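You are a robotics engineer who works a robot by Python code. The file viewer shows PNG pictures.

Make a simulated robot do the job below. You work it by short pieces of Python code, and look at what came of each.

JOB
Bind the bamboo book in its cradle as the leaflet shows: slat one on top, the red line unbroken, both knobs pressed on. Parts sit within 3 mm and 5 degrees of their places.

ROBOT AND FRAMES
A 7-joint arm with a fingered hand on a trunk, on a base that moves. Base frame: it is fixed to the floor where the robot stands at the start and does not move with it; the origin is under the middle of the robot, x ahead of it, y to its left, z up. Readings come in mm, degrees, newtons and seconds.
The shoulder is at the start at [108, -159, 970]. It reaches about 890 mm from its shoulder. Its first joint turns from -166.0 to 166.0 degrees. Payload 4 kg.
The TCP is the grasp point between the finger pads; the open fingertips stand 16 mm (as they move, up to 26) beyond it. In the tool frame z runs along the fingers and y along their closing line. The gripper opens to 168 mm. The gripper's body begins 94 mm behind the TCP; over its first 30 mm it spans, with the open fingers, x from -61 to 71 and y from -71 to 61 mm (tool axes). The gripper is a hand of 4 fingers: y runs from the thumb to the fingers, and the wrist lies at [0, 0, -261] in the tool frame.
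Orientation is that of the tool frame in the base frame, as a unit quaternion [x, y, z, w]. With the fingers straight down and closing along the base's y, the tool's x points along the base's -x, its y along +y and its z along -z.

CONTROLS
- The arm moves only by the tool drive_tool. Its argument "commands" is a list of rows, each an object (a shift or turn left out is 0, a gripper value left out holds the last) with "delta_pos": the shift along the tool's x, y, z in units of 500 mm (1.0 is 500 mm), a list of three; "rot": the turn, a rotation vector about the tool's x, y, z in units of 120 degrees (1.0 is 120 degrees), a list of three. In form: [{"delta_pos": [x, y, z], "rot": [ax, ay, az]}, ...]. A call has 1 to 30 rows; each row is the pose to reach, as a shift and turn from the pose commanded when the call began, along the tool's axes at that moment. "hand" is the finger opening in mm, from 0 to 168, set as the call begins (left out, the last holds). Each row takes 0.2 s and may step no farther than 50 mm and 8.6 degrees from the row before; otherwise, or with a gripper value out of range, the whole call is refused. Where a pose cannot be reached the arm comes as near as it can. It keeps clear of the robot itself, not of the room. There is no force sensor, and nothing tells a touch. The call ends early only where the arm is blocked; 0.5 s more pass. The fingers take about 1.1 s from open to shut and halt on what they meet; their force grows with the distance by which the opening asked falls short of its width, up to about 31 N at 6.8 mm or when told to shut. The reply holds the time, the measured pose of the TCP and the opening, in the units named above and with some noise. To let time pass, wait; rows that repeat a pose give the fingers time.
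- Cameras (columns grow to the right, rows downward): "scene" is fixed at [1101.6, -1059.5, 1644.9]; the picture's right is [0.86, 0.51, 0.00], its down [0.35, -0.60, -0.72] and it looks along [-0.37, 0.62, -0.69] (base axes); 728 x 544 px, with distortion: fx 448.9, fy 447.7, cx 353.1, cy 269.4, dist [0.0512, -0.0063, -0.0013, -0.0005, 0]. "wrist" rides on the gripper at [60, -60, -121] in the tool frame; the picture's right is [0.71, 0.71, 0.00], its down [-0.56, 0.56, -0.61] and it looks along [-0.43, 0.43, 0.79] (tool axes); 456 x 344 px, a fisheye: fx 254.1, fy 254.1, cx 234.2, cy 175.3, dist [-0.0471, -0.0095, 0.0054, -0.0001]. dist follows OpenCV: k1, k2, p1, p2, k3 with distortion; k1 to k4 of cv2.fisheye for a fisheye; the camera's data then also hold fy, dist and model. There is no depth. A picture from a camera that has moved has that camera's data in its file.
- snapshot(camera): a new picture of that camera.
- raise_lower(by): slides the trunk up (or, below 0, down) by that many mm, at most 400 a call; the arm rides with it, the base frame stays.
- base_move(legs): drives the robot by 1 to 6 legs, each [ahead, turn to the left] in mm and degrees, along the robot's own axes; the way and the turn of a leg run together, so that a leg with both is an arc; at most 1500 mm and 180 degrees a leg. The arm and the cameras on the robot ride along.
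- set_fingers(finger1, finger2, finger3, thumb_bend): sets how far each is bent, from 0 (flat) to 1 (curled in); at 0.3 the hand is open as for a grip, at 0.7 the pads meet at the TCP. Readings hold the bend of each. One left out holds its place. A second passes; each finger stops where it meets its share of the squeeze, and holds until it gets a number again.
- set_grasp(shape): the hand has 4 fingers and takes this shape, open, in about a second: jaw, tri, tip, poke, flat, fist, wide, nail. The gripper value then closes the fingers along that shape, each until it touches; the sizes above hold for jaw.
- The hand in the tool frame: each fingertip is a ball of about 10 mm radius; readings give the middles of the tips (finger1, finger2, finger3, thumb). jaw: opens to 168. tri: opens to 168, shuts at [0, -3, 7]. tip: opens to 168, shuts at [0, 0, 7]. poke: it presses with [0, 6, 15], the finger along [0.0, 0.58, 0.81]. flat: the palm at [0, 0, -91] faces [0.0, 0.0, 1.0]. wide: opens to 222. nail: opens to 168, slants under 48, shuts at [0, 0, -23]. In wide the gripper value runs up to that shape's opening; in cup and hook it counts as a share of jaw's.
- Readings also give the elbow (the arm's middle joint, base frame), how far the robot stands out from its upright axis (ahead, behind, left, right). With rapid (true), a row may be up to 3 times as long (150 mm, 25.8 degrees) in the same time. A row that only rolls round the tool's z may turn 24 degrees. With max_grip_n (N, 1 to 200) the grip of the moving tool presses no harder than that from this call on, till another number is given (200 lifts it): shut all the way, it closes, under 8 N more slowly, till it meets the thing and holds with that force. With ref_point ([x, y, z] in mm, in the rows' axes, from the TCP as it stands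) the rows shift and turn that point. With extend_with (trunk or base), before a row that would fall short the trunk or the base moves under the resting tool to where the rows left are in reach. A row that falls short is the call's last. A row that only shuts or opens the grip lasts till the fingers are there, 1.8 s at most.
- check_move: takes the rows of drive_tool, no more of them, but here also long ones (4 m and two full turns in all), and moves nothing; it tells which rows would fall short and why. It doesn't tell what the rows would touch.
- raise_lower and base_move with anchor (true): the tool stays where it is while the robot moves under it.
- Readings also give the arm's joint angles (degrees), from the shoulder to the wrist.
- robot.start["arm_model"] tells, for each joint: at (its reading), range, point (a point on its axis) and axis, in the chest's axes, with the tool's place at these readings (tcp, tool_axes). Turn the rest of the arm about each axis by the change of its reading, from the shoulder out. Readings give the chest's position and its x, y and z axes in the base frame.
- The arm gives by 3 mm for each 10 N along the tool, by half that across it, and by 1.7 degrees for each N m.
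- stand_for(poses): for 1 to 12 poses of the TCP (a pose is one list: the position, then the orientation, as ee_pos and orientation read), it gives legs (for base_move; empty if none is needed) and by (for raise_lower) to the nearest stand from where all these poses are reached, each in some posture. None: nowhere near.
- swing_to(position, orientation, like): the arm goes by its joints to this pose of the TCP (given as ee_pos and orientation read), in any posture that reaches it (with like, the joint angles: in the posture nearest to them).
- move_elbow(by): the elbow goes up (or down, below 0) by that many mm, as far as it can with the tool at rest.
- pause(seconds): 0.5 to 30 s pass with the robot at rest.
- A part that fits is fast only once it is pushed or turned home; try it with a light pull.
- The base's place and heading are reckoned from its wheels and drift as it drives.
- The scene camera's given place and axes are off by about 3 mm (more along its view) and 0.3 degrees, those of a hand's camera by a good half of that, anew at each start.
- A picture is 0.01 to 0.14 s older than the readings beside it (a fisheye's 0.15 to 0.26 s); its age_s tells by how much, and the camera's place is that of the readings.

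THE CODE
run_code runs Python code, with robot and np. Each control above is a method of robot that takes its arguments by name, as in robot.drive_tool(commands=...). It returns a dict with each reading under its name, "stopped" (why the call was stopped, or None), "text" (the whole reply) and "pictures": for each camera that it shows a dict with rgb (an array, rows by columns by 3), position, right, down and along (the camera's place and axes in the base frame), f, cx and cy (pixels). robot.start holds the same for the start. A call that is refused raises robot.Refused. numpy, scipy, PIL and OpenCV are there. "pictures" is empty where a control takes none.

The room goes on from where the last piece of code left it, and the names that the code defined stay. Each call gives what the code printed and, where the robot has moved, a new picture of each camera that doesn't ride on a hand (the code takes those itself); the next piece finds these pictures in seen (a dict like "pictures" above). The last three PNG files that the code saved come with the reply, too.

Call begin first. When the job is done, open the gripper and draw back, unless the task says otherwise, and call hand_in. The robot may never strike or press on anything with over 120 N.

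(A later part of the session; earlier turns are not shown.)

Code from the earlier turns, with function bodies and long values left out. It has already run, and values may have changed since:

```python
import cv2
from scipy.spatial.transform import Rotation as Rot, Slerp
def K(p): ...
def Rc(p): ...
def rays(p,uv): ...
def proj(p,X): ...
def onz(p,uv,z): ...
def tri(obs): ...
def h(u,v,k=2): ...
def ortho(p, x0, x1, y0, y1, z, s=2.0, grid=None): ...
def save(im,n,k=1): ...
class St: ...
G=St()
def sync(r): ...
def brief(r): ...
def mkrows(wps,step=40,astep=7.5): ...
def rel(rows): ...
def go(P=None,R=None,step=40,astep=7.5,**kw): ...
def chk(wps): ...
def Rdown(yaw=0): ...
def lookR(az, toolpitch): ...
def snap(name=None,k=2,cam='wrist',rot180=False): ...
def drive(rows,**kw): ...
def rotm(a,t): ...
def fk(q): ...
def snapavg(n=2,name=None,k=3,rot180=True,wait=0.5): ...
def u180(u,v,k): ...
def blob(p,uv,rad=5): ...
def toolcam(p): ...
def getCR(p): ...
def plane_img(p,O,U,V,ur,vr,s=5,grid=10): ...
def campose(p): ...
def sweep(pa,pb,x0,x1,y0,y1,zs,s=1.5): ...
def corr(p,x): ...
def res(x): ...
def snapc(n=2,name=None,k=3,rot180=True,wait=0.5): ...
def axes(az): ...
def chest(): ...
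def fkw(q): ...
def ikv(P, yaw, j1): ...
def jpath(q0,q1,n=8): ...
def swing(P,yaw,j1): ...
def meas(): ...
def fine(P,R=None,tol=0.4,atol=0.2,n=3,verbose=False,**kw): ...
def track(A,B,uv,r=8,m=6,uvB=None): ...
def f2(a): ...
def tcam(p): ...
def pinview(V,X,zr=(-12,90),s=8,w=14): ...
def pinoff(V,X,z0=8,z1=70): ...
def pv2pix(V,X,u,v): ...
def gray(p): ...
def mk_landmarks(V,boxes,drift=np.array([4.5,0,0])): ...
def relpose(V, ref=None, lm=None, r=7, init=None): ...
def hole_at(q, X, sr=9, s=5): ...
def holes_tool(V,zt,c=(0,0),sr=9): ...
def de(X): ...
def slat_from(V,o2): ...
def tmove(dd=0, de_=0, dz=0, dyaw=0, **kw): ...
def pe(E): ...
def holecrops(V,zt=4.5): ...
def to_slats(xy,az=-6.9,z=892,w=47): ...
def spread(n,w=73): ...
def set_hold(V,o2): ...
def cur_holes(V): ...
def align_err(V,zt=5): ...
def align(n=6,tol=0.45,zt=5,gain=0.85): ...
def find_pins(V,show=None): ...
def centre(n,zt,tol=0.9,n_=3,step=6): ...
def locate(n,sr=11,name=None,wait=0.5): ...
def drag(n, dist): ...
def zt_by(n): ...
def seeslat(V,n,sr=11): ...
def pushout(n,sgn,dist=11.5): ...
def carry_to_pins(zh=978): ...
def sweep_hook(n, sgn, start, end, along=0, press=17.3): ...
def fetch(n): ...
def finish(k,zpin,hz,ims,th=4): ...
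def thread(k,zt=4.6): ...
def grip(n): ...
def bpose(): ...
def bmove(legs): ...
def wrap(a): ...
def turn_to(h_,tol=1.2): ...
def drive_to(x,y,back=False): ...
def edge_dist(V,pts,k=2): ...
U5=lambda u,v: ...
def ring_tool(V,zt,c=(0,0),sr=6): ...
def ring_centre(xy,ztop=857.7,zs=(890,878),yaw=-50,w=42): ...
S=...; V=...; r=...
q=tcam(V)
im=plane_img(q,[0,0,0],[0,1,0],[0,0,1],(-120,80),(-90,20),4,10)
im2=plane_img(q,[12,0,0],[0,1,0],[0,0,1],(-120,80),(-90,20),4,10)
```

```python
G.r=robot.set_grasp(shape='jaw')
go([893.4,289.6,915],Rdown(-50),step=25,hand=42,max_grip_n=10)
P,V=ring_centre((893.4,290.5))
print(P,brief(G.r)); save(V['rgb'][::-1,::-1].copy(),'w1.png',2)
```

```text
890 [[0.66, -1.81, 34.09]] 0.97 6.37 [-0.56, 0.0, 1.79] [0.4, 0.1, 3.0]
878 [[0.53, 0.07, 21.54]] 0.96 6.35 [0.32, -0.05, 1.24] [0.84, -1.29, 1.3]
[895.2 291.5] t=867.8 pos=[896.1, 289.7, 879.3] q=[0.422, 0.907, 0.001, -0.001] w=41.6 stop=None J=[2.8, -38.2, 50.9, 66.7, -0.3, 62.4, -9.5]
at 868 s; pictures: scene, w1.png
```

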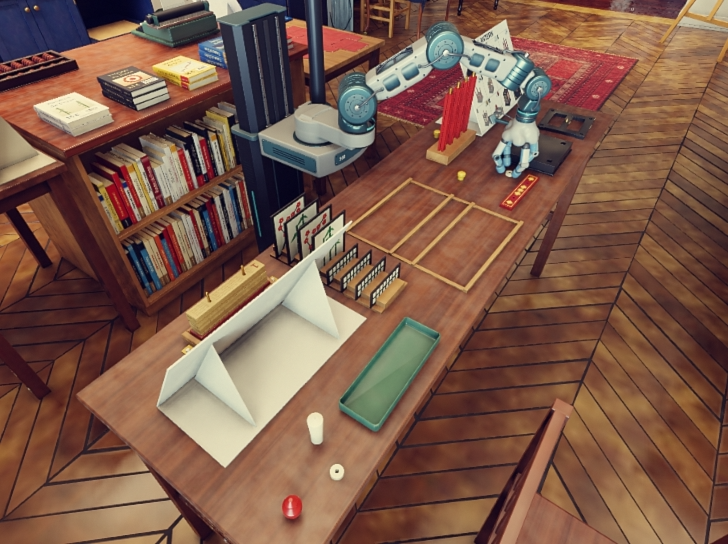

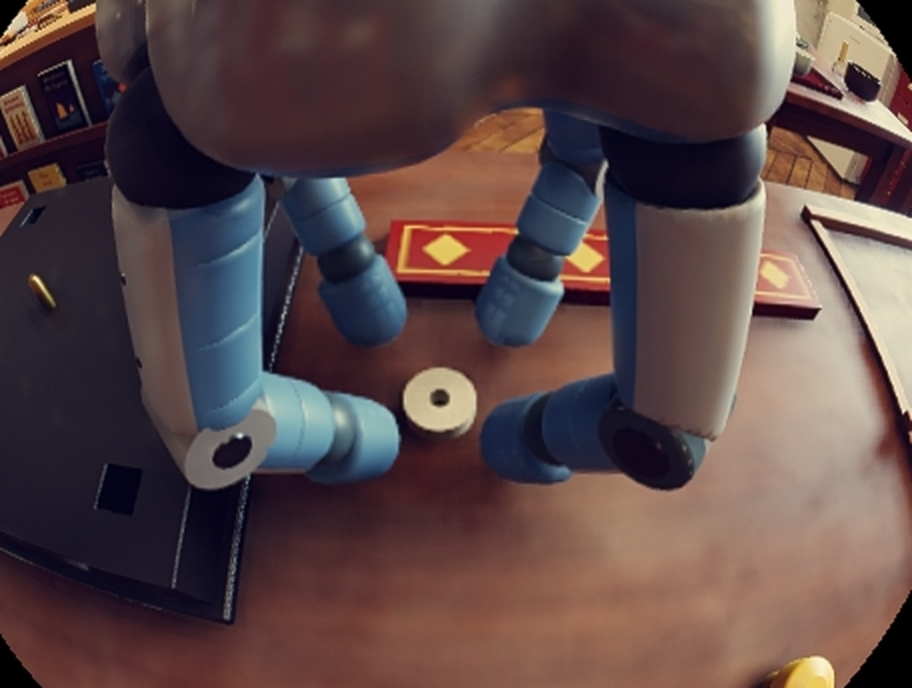

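```python
go([*P,868.8],step=4); go(hand=28)
V0=snapc(1); print(brief(G.r),G.r['fingertips'])
go([870,255,868.8],step=6); V=snapc(1,'w1.png',2); print(brief(G.r),G.r['fingertips']); X,cc,dia=ring_tool(V,12.5); print(de(X),cc,dia)
```

```text
t=870.7 pos=[894.4, 291.7, 871.8] q=[0.422, 0.907, 0.001, -0.001] w=29.1 stop=None J=[2.7, -38.3, 51.7, 66.9, -0.2, 61.3, -9.4] [[23.0, -0.4, 5.6], [0.6, 22.8, 6.0], [-23.2, 0.1, 5.7], [0.3, -23.0, 6.4]]
t=873.2 pos=[870.3, 254.5, 870.8] q=[0.422, 0.907, 0.001, -0.001] w=29.2 stop=None J=[9.2, -44.2, 45.2, 78.9, -0.2, 55.7, -10.1] [[23.0, -0.4, 5.6], [0.6, 22.8, 6.0], [-23.2, 0.1, 5.7], [0.3, -23.0, 6.4]]
[[11.05, -0.14, 12.5]] 0.7027807235717773 6.9492364
at 873 s; pictures: scene, w1.png
```

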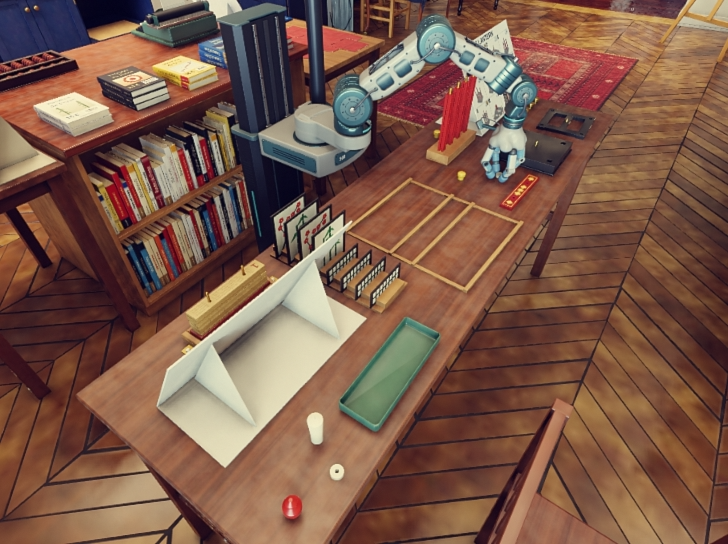

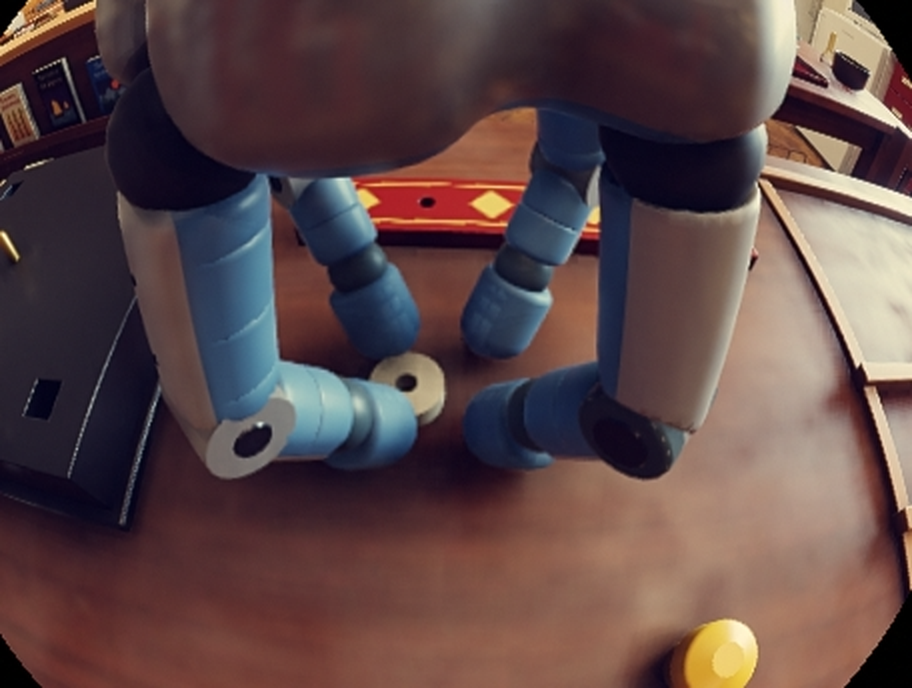

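```python
go([873,261,868.3],step=4); go(hand=21)
V0=snapc(1); X,cc,dia=ring_tool(V0,12.5); print(de(X),cc,dia); print(brief(G.r),G.r['fingertips'])
go([828,160,868.3],step=7); V=snapc(1,'w1.png',2); print(brief(G.r),G.r['fingertips']); X,cc,dia=ring_tool(V,12.5); print(de(X),cc,dia)
```

```text
[[-0.84, 0.94, 12.5]] 0.9704058766365051 6.666865
t=875.9 pos=[873.1, 262.5, 871.5] q=[0.422, 0.907, 0.001, -0.001] w=21.6 stop=None J=[8.2, -43.4, 46.1, 77.3, -0.2, 56.4, -9.8] [[20.2, -0.2, 7.0], [0.3, 18.9, 6.8], [-20.2, 0.4, 7.6], [-0.3, -19.8, 6.0]]
t=879.9 pos=[826.9, 158.1, 870.0] q=[0.422, 0.907, 0.001, -0.001] w=21.6 stop=None J=[23.3, -53.4, 35.6, 96.7, -0.2, 47.7, -15.1] [[20.2, -0.2, 7.0], [-0.4, 20.2, 6.4], [-20.2, 0.4, 7.6], [-0.3, -19.8, 6.0]]
[[1.11, -0.36, 12.5]] 0.94508296251297 6.6205773
at 880 s; pictures: scene, w1.png
```

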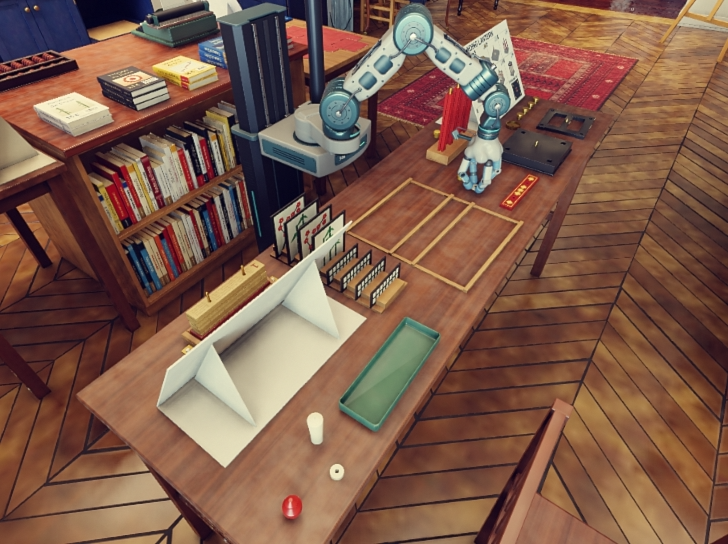

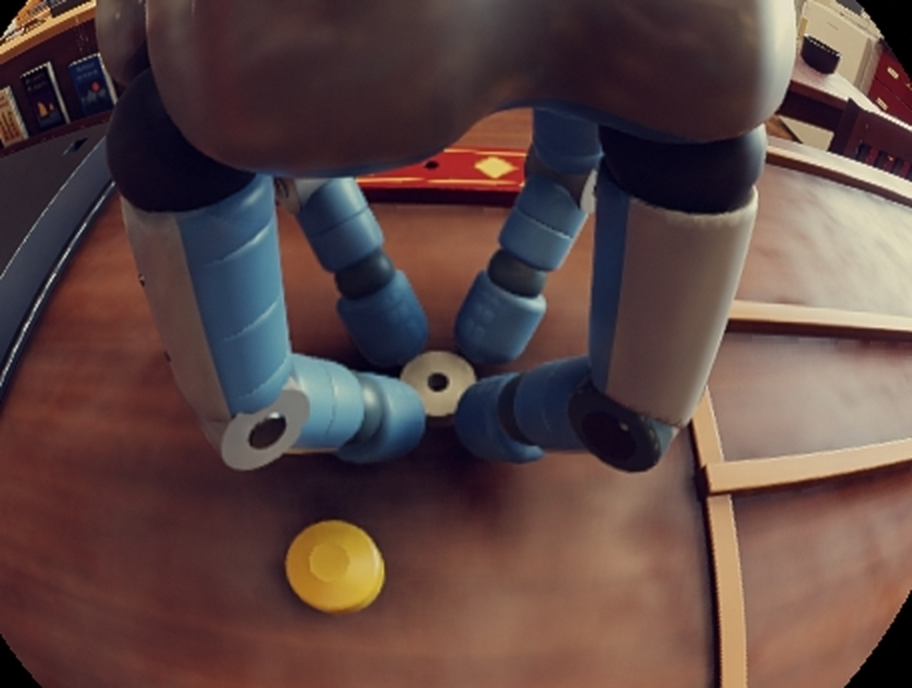

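```python
go([828.5,160.5,867.3],step=4); go(hand=16); G.r=robot.pause(seconds=0.5)
V0=snapc(1); X,cc,dia=ring_tool(V0,12.5); print(de(X),cc,dia); print(brief(G.r),G.r['fingertips'])
go([828.5,160.5,874],step=3)
for i in range(3):
    V=snapc(1,'w1.png',2,wait=1); print(brief(G.r),G.r['fingertips']); X,cc,dia=ring_tool(V,12.5); print(de(X),cc,dia)
```

```text
[[-0.36, 8.26, 12.5]] 0.5444161295890808 7.000239
t=882.4 pos=[826.8, 159.1, 870.4] q=[0.422, 0.907, 0.002, 0.0] w=17.9 stop=None J=[23.3, -53.3, 35.6, 96.6, -0.2, 47.7, -15.0] [[11.8, 0.0, 4.1], [-0.3, 11.0, 3.4], [-12.0, 0.2, 4.4], [-0.2, -11.9, 3.6]]
t=884.5 pos=[828.2, 161.4, 875.7] q=[0.422, 0.907, 0.001, -0.001] w=16.2 stop=None J=[23.1, -53.2, 35.0, 96.4, -0.2, 48.5, -15.0] [[17.4, 0.1, 7.2], [0.5, 17.2, 5.8], [-17.7, 0.0, 6.1], [-0.5, -17.8, 7.8]]
[[-0.24, 4.07, 12.5]] 0.5525193810462952 6.432794
t=885.5 pos=[828.2, 161.4, 875.7] q=[0.422, 0.907, 0.001, -0.001] w=16.2 stop=None J=[23.1, -53.2, 35.0, 96.4, -0.2, 48.5, -15.0] [[17.4, 0.1, 7.2], [0.5, 17.2, 5.8], [-17.7, 0.0, 6.1], [-0.5, -17.8, 7.8]]
[[-0.42, 4.15, 12.5]] 0.5558711290359497 6.4822197
t=886.5 pos=[828.2, 161.4, 875.7] q=[0.422, 0.907, 0.001, -0.001] w=16.2 stop=None J=[23.1, -53.2, 35.0, 96.4, -0.2, 48.5, -15.0] [[17.4, 0.1, 7.2], [0.5, 17.2, 5.8], [-17.7, 0.0, 6.1], [-0.5, -17.8, 7.8]]
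[[-0.38, 4.11, 12.5]] 0.5667695999145508 6.52233
at 887 s; pictures: scene, w1.png
```

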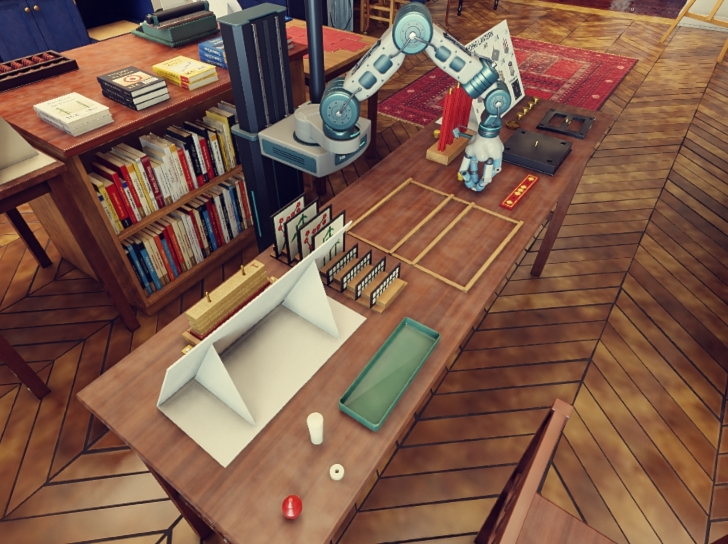

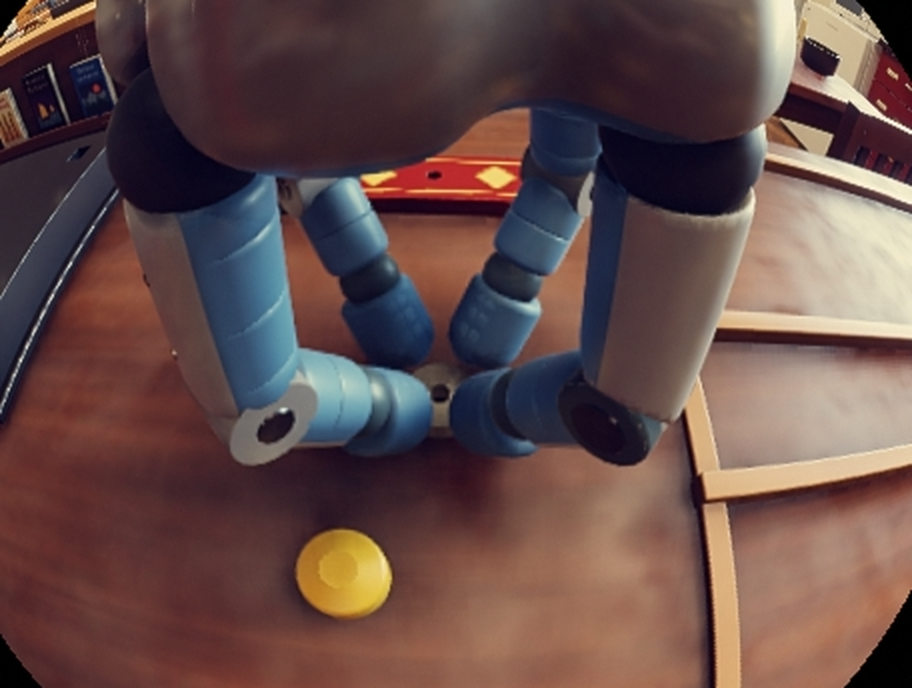

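```python
go([*G.P[:2],900],step=10); go(hand=100,max_grip_n=20)
go([865,185,905],step=15); Va=snapc(3,'w1.png',2); print(brief(G.r))
go([840,185,925],Rdown(-50),step=15); Vb=snapc(3,'w2.png',2)
go([770,190,925],Rdown(-50),step=15); Vc=snapc(3,'w3.png',2)
```

```text
t=890.1 pos=[864.4, 184.3, 906.7] q=[0.422, 0.907, 0.001, -0.001] w=100.0 stop=None J=[17.3, -46.8, 37.5, 85.0, -0.2, 57.5, -15.5]
at 893 s; pictures: scene, w1.png, w2.png, w3.png
```

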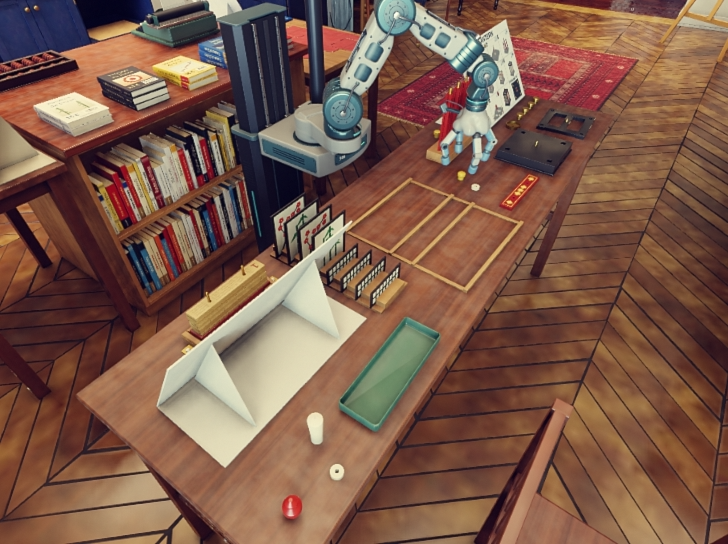

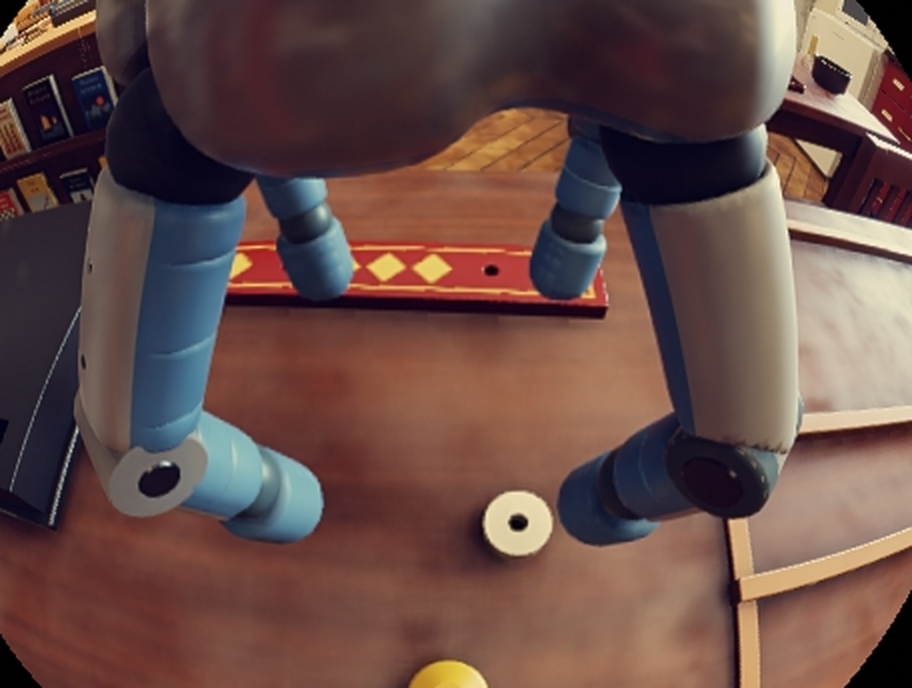

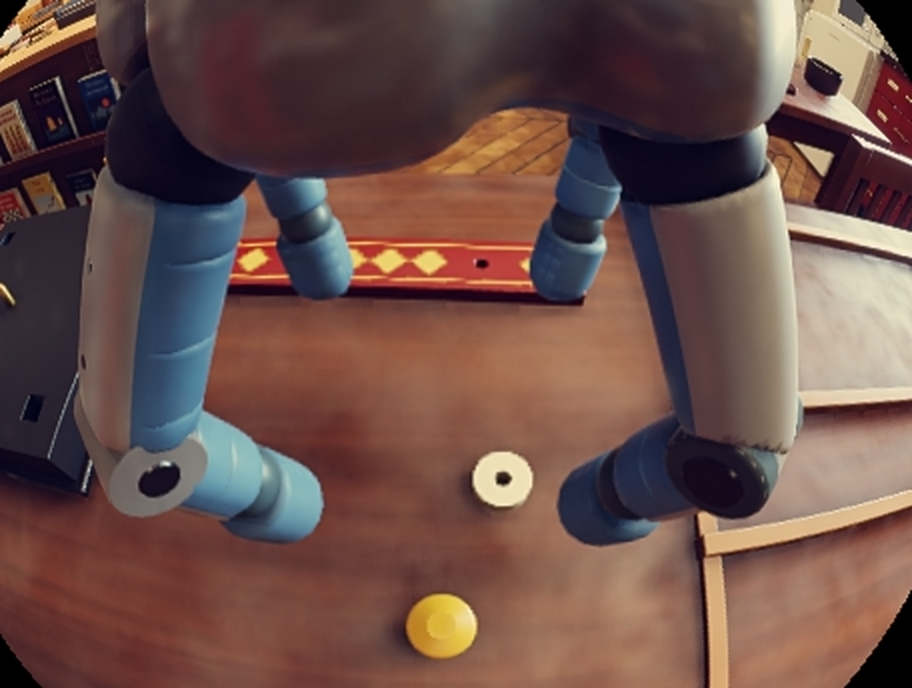

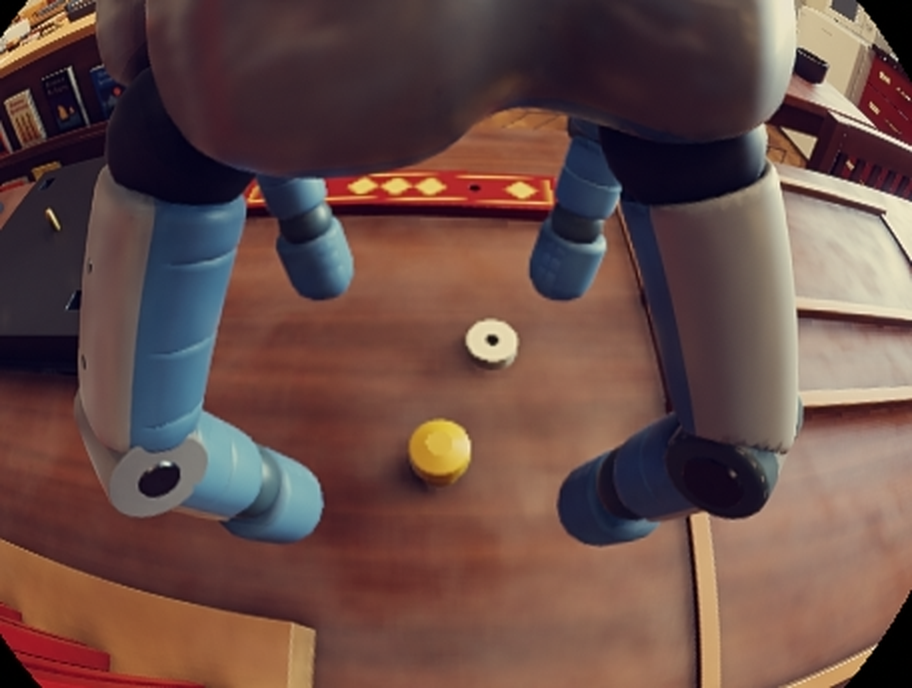

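```python
go([760,120,930],Rdown(0),step=20); go([760,105,893],Rdown(40),step=20); Vd=snapc(3,'w1.png',2); print(brief(G.r))
ims=[]
for Vx in (Vb,Vc,Vd):
    K=np.array([768,190,850.]); dv=K-Vx['position']; dv[2]=0; dv/=np.linalg.norm(dv); lat=np.cross(dv,[0,0,1])
    ims.append(plane_img(Vx,K,lat,[0,0,-1],(-20,20),(-45,15),8,5))
save(np.hstack(ims),'o.png')
save(np.hstack([ortho(Vx,745,795,165,215,872,6,10) for Vx in (Va,Vb,Vc)]),'o2.png')
```

```text
t=897.4 pos=[758.9, 103.8, 895.6] q=[-0.34, 0.94, -0.001, 0.0] w=100.0 stop=None J=[37.2, -67.0, 23.5, 110.6, 0.0, 45.9, -105.3]
at 897 s; pictures: scene, w1.png, o.png, o2.png
```

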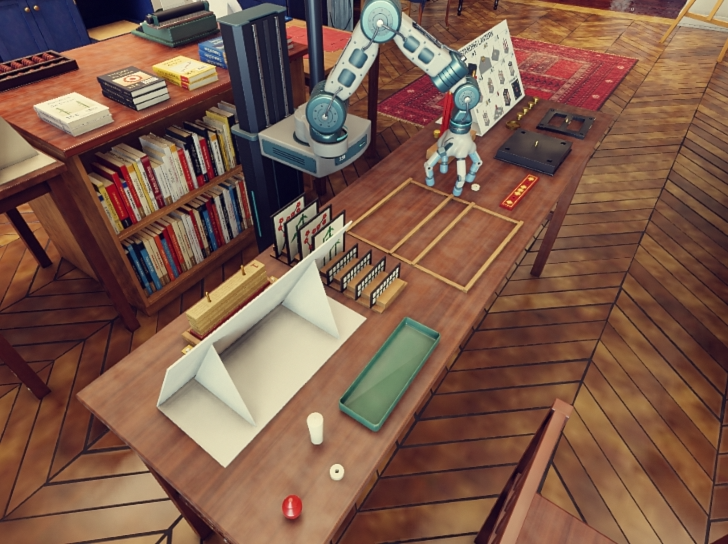

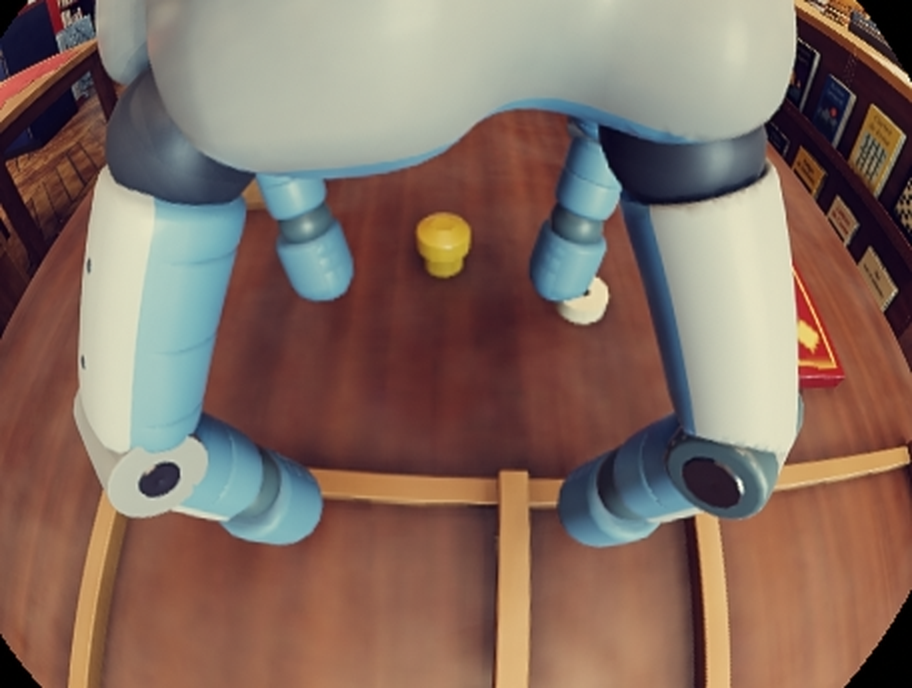

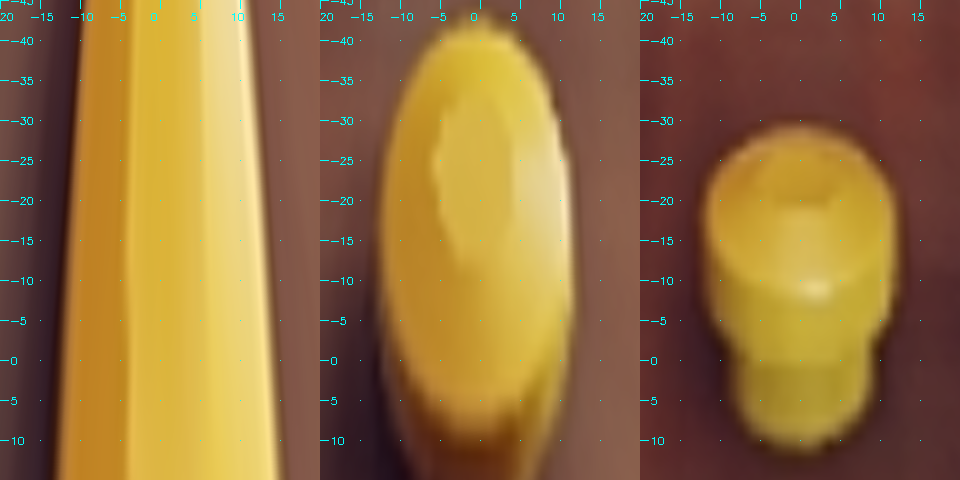

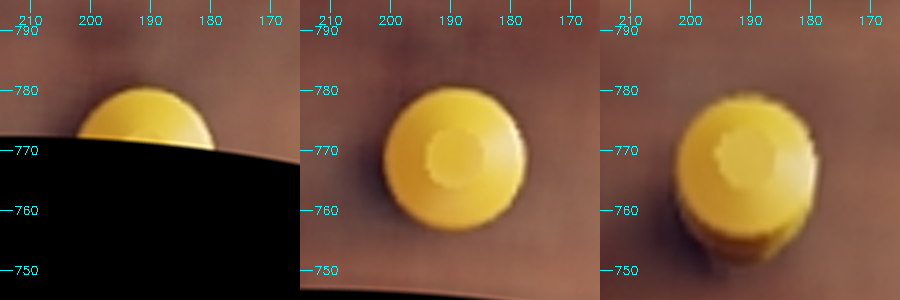

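```python
go([740,100,950],step=25,hand=50)
print(chk([([560,110,970],None),([545,250,970],None),([535,330,950],None)]))
```

```text
every row is in reach
fingertips at the last pose, as now bent (base frame): [[506.0, 305.0, 945.0], [511.0, 357.0, 945.0], [563.0, 353.0, 945.0], [558.0, 302.0, 945.0]]
at 898 s; pictures: scene
```

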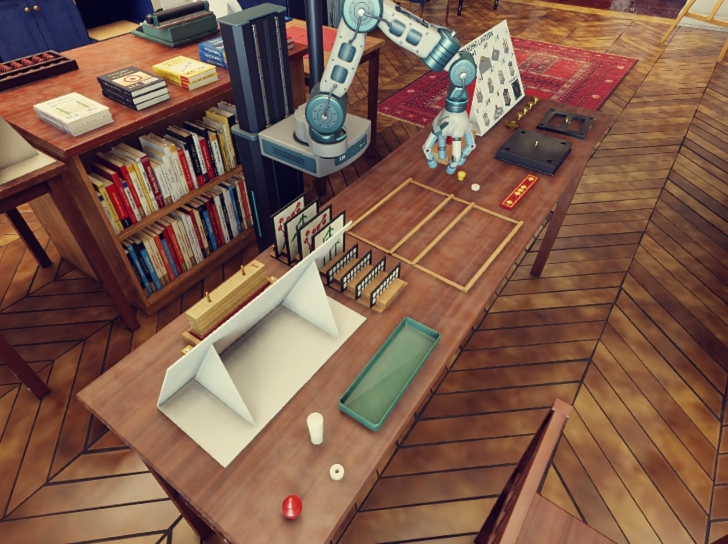

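```python
go([640,110,990],step=30); print(brief(G.r),G.r['elbow'])
go([560,180,990],step=25); print(brief(G.r),G.r['elbow'])
go([545,290,985],step=25); print(brief(G.r),G.r['elbow'])
V=snapc(2,'w1.png',2); save(ortho(V,470,720,280,560,873,3,20),'o.png')
```

```text
t=899.7 pos=[639.4, 108.5, 992.4] q=[-0.34, 0.94, -0.001, 0.001] w=49.0 stop=None J=[39.6, -81.5, -6.1, 126.8, 0.3, 59.1, -93.4] [426.5, -48.9, 1367.6]
t=901.1 pos=[559.6, 180.5, 992.5] q=[-0.34, 0.94, -0.001, 0.0] w=49.0 stop=None J=[29.9, -95.7, -12.1, 132.5, 0.3, 59.6, -69.6] [427.8, -50.5, 1368.1]
t=902.5 pos=[543.5, 289.7, 988.0] q=[-0.34, 0.94, -0.002, -0.001] w=49.0 stop=None J=[15.5, -93.9, 0.0, 121.3, 0.0, 58.9, -56.7] [469.4, 37.1, 1365.4]
at 903 s; pictures: scene, w1.png, o.png
```

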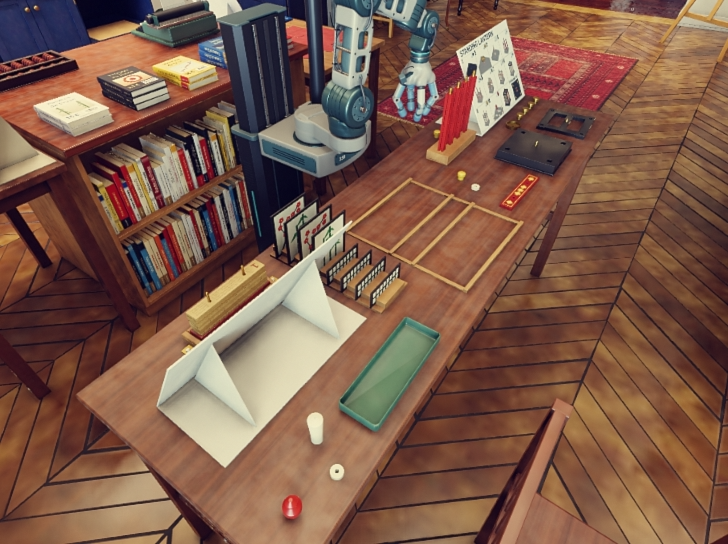

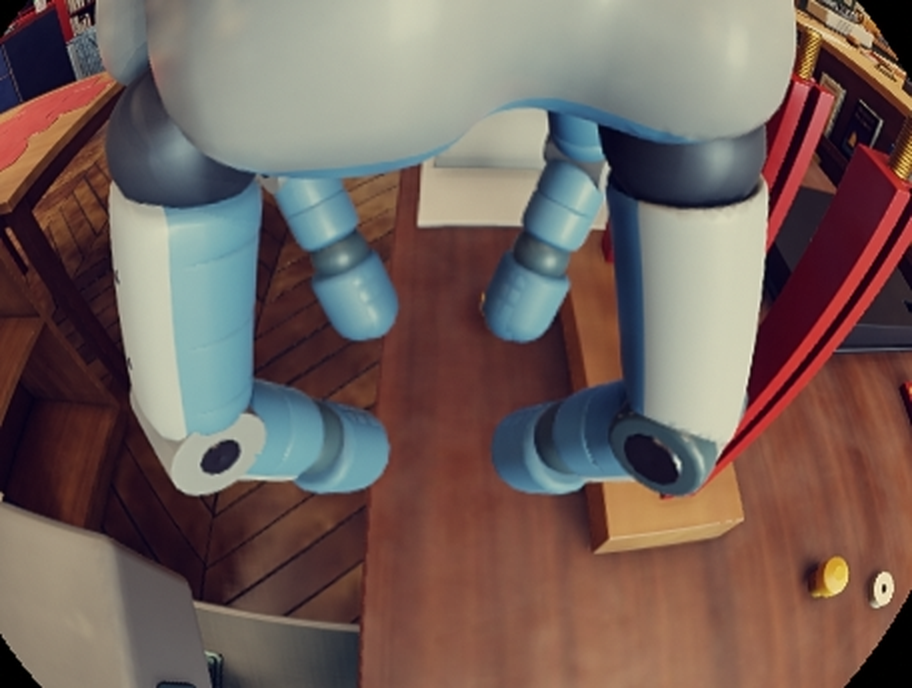

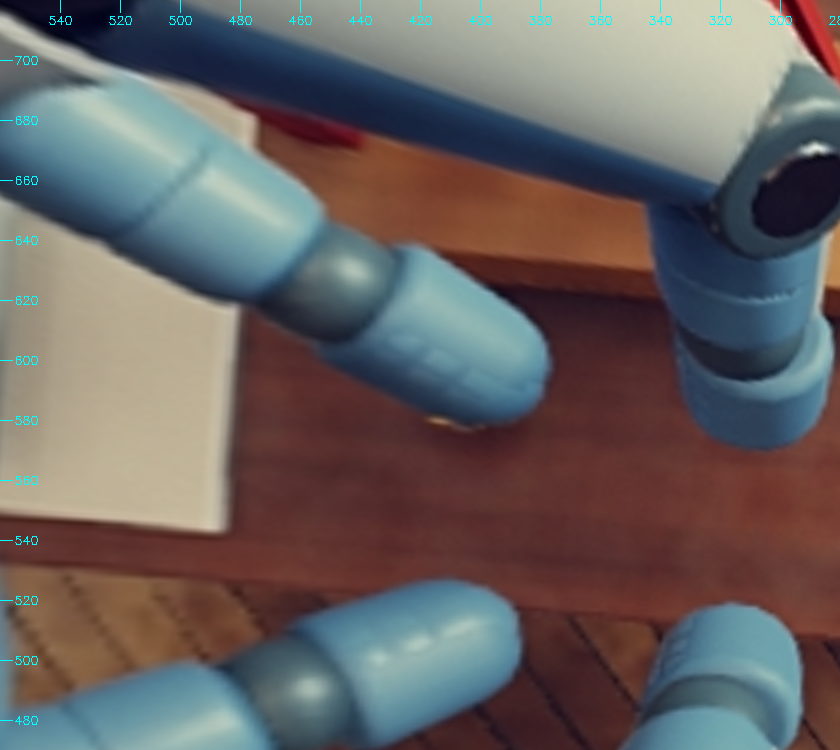

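```python
go([560,345,950],step=20); Va=snapc(2,'w1.png',2); print(brief(G.r),G.r['elbow'])
go([563,410,930],step=15); Vb=snapc(2,'w2.png',2); print(brief(G.r),G.r['elbow'])
save(np.hstack([ortho(Vx,540,720,330,500,873,3,20) for Vx in (Va,Vb)]),'o.png')
```

```text
t=904.7 pos=[559.8, 345.9, 952.8] q=[-0.341, 0.94, 0.001, 0.001] w=49.0 stop=None J=[8.5, -87.1, 10.3, 115.1, 0.0, 54.7, -56.5] [487.6, 103.9, 1350.1]
t=906.6 pos=[561.0, 410.2, 930.8] q=[-0.341, 0.94, 0.001, 0.001] w=49.0 stop=None J=[0.8, -81.4, 20.2, 106.0, 0.0, 53.8, -54.5] [496.9, 166.0, 1331.0]
at 907 s; pictures: scene, w1.png, w2.png, o.png
```

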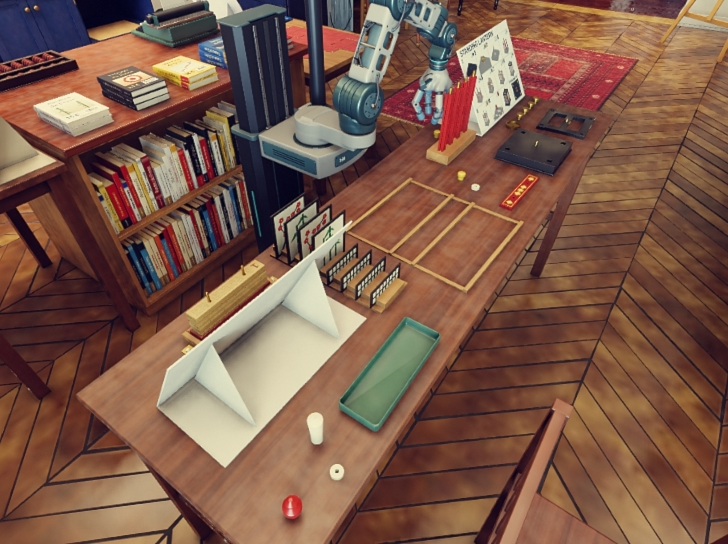

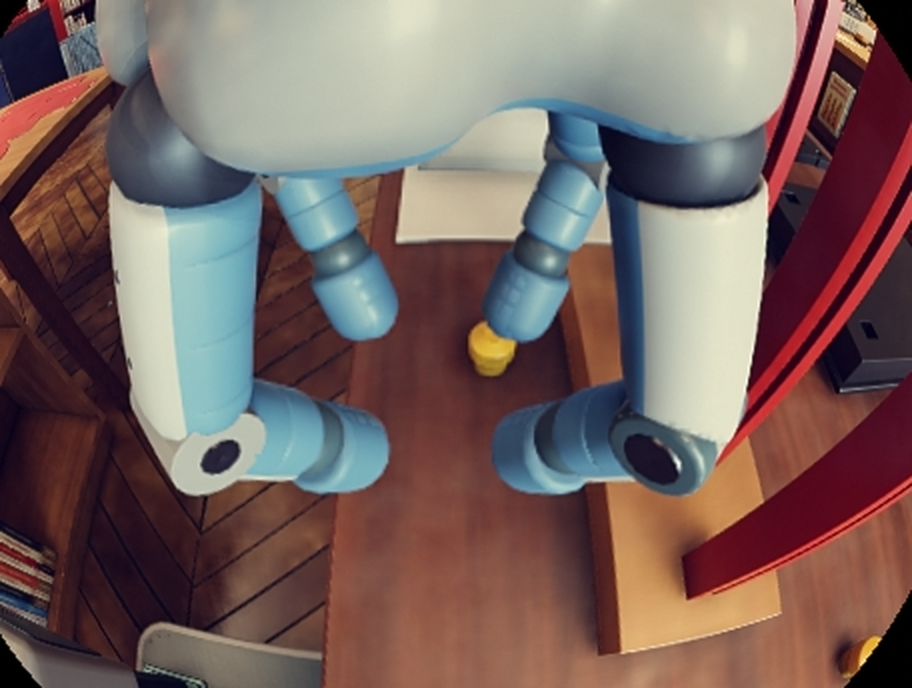

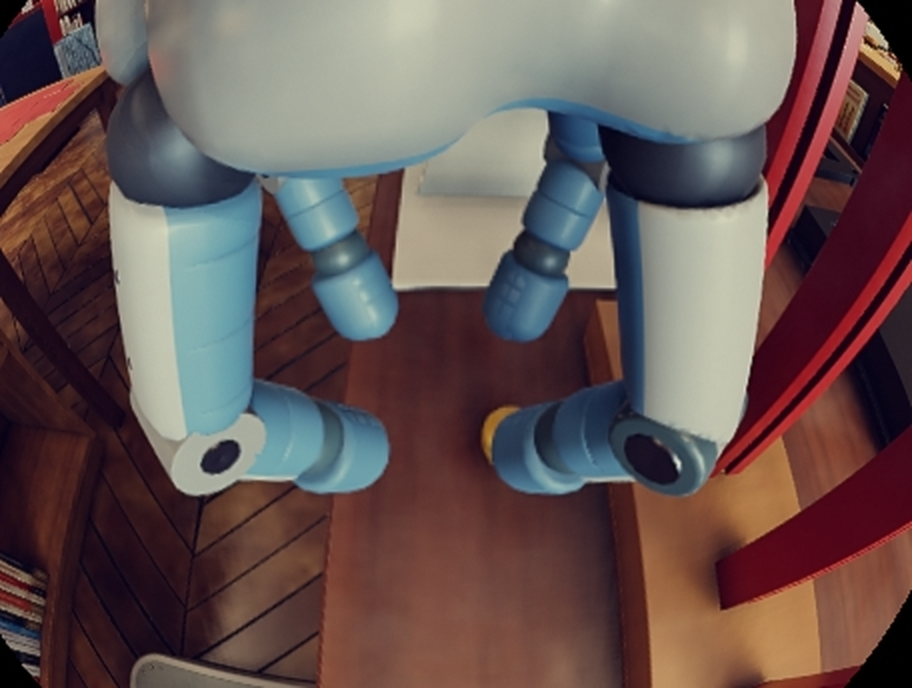

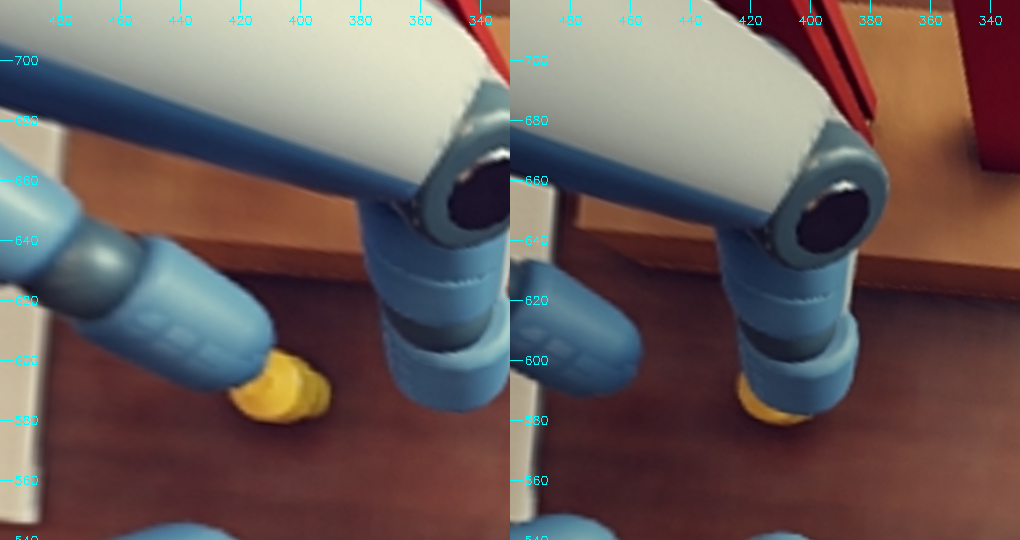

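```python
KP=[[(8.5,0),(8.5,10)],[(12,10),(12,19),(5,23)]]
def knob_sil(q,X,ax,box,s=4):
    ax=np.array(ax,float)/np.linalg.norm(ax); u=np.cross(ax,[1,0,0.01]); u/=np.linalg.norm(u); v=np.cross(ax,u); a=np.linspace(0,2*np.pi,40,endpoint=False)
    m=np.zeros(((box[3]-box[1])*s,(box[2]-box[0])*s),np.uint8)
    for part in KP:
        pts=np.vstack([X+ax*h_+r_*(np.outer(np.cos(a),u)+np.outer(np.sin(a),v)) for r_,h_ in part])
        uv=(proj(q,pts)-box[:2]+0.5)*s-0.5
        cv2.fillConvexPoly(m,cv2.convexHull((uv*16).astype(np.int32)),255,cv2.LINE_AA,4)
    return cv2.resize(m,None,fx=1/s,fy=1/s,interpolation=cv2.INTER_AREA)/255.
def knob_fit(q,X0,ax=(0,0,1),free=(0,1),show=None):
    # X0: foot centre in q's frame
    from scipy.optimize import minimize
    c=proj(q,np.array(X0)+np.array(ax)*12)[0].astype(int); box=np.array([max(c[0]-42,0),max(c[1]-42,0),min(c[0]+42,456),min(c[1]+42,344)])
    im=q['rgb'][box[1]:box[3],box[0]:box[2]].astype(np.float32); R_,G_,B_=im[...,0],im[...,1],im[...,2]
    yel=np.clip(((G_-B_)/(G_+B_+30)-0.16)/0.16,0,1); w=1-cv2.dilate(((B_>R_+3)).astype(np.uint8),np.ones((3,3),np.uint8))
    def f(x):
        X=np.array(X0,float); X[list(free)]+=x; return (w*(knob_sil(q,X,ax,box)-yel)**2).sum()
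    best=min((minimize(f,np.zeros(len(free))+o,method='Nelder-Mead',options=dict(xatol=0.03,fatol=0.05,initial_simplex=np.vstack([np.zeros(len(free)),np.eye(len(free))*2])+o)) for o in (0,-2)),key=lambda r:r.fun)
    X=np.array(X0,float); X[list(free)]+=best.x
    I=cv2.resize(im.astype(np.uint8),None,fx=5,fy=5,interpolation=cv2.INTER_CUBIC); m=cv2.resize(knob_sil(q,X,ax,box),None,fx=5,fy=5,interpolation=cv2.INTER_CUBIC)>0.5
    cs,_=cv2.findContours(m.astype(np.uint8),cv2.RETR_EXTERNAL,cv2.CHAIN_APPROX_NONE); cv2.drawContours(I,cs,-1,(0,255,0),1)
    return X,best.fun,I[::-1,::-1].copy()
X1,f1,I1=knob_fit(Vd,[768,190,850]); X2,f2_,I2=knob_fit(Va,[591,412,850]); print(X1,f1,X2,f2_)
n5=np.array([np.cos(np.radians(-5)),np.sin(np.radians(-5)),0]); t5=np.array([-n5[1],n5[0],0])
RT=Rot.from_rotvec(-t5*np.radians(5))*Rdown(40); print(RT.apply([0,0,-1]))
go([582,412,915],RT,step=8,hand=40); V=snapc(2,'w1.png',2); print(brief(G.r),G.r['fingertips'])
X3,f3,I3=knob_fit(V,X2); print(X3,f3,V['tcp'][0]-G.P); save(np.hstack([I1,I2,I3]),'o.png')
```

```text
[768.1 189.1 850. ] 23.901169703870433 [593.1 414.  850. ] 9.404584256542712
[-0.1  0.   1. ]
t=908.2 pos=[584.0, 412.3, 917.4] q=[-0.341, 0.939, -0.02, 0.042] w=38.9 stop=None J=[-0.2, -82.5, 21.9, 106.8, 8.1, 50.3, -58.7] [[29.3, -0.1, 7.4], [0.2, 29.1, 6.7], [-28.9, -0.8, 7.1], [-0.2, -28.5, 6.2]]
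[591.  412.1 850. ] 41.338506827655294 [ 0.8 -0.6  0.4]
at 908 s; pictures: scene, w1.png, o.png
```

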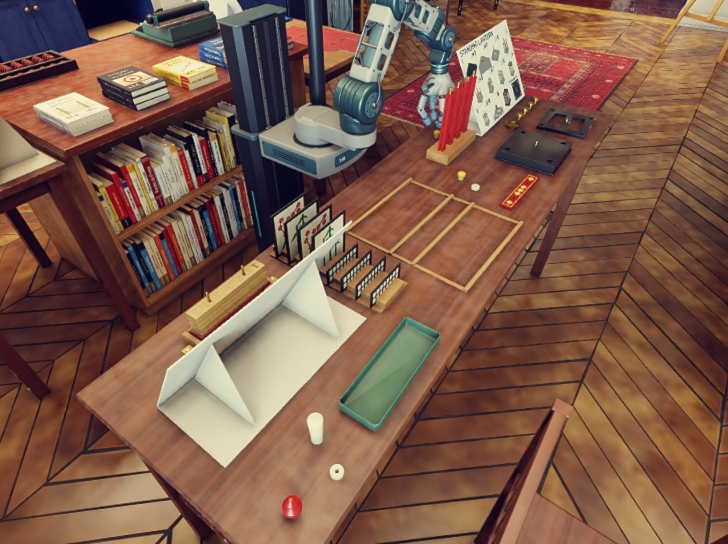

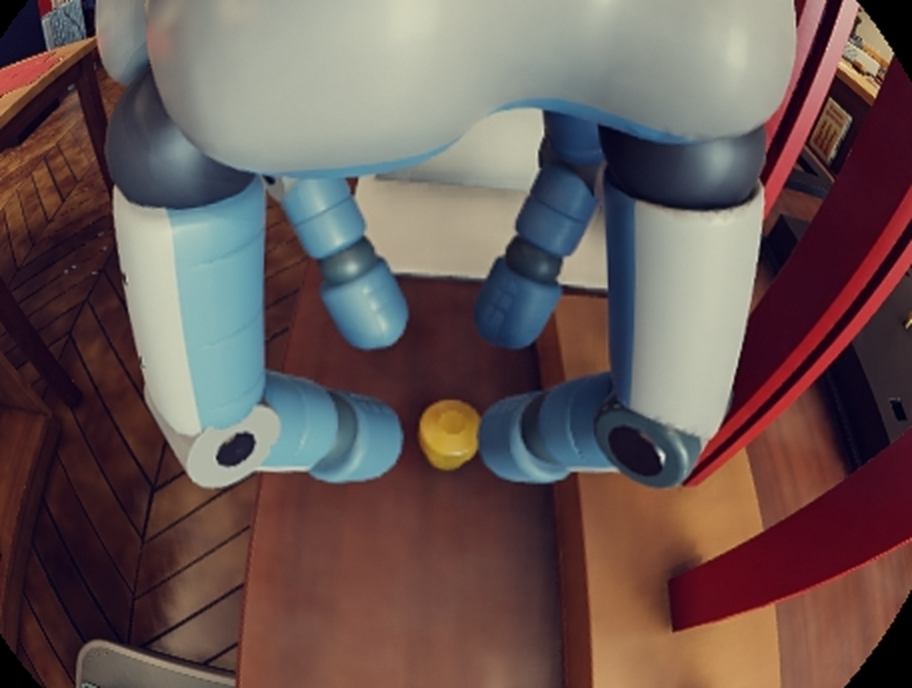

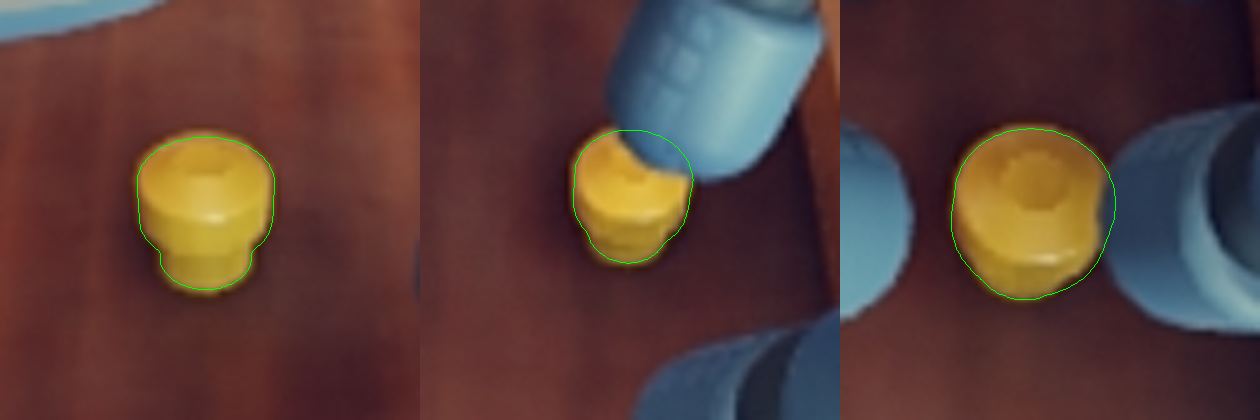

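```python
go([586.5,412.6,890],step=6,hand=36); V=snapc(1); X3,f3,I3=knob_fit(V,X3); print(X3,V['tcp'][0],G.r['fingertips'])
go([X3[0]-3.5,X3[1]+0.5,872.5],step=4); V=snapc(2,'w1.png',2); X4,f4,I4=knob_fit(V,X3); print(X4,V['tcp'][0],V['ee'][0],G.r['fingertips'])
save(np.hstack([I3,I4]),'o.png')
```

```text
[592.5 413.5 850. ] [587.3 411.3 893.5] [[27.1, -0.3, 7.4], [-0.2, 27.5, 7.0], [-26.7, -0.1, 6.8], [-0.5, -26.6, 7.1]]
[592.2 412.9 850. ] [588.6 413.3 873. ] [587.9 413.7 875.7] [[27.1, -0.3, 7.4], [-0.2, 27.5, 7.0], [-26.7, -0.1, 6.8], [-0.5, -26.6, 7.1]]
at 912 s; pictures: scene, w1.png, o.png
```

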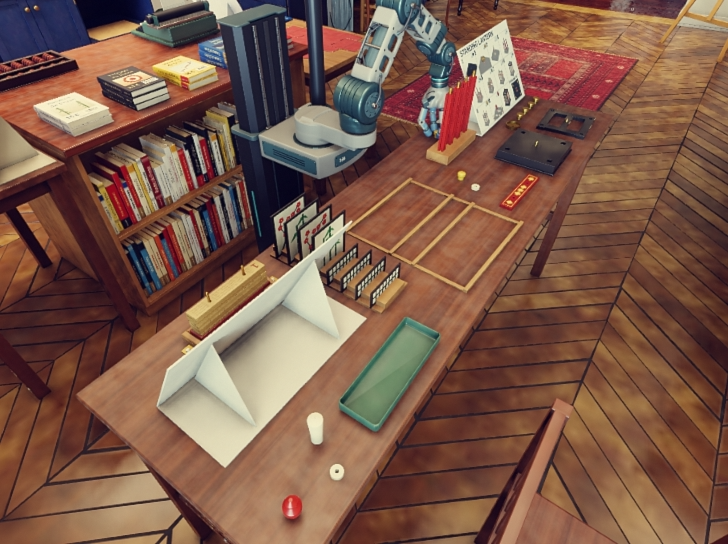

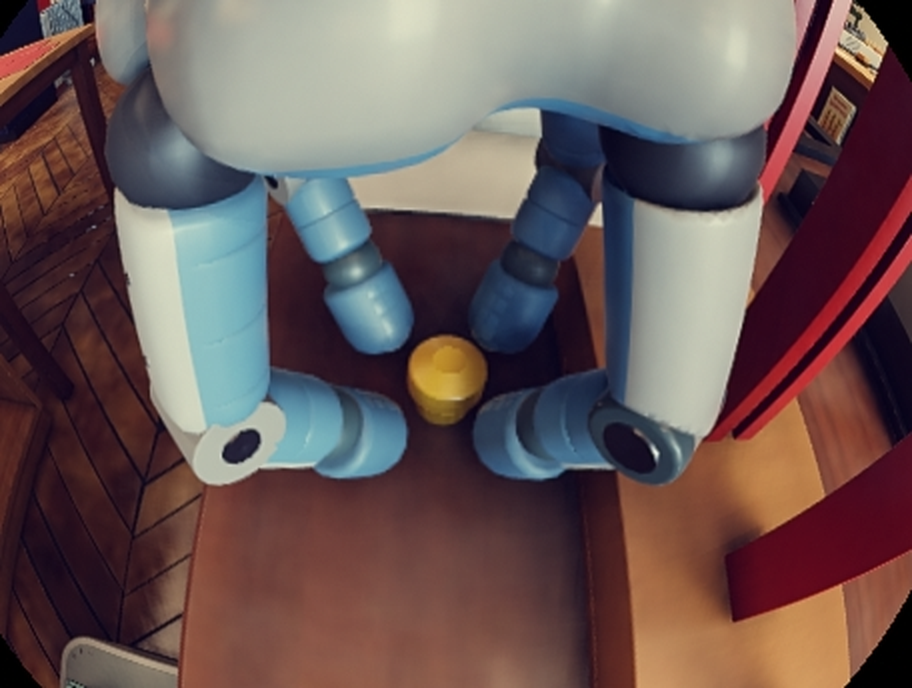

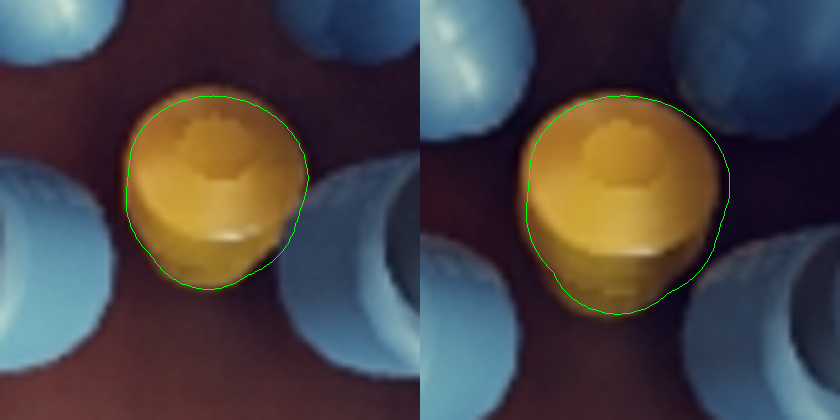

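```python
go(G.P+[1,0,-1.3],step=3); go(hand=0,max_grip_n=8); G.r=robot.pause(seconds=0.5); print(brief(G.r),G.r['fingertips'])
V0=snapc(1,'w1.png',2)
go(G.P+[-1,0,6],step=3); go(G.P+[-12,0,14],step=6); V=snapc(1,'w2.png',2); print(brief(G.r),G.r['fingertips'])
```

```text
t=913.9 pos=[589.5, 412.3, 873.7] q=[-0.34, 0.939, -0.019, 0.041] w=18.2 stop=None J=[-0.1, -81.4, 28.0, 107.7, 7.0, 43.3, -58.5] [[18.9, -0.1, 5.5], [0.3, 20.1, 7.7], [-20.2, 0.0, 6.3], [-0.3, -18.2, 7.6]]
t=917.2 pos=[577.1, 413.1, 893.3] q=[-0.341, 0.939, -0.018, 0.041] w=18.8 stop=None J=[-0.7, -82.8, 24.5, 108.4, 7.4, 46.2, -57.1] [[18.9, -0.1, 5.5], [0.3, 20.1, 7.7], [-18.6, -0.1, 7.7], [-0.3, -18.2, 7.6]]
at 917 s; pictures: scene, w1.png, w2.png
```

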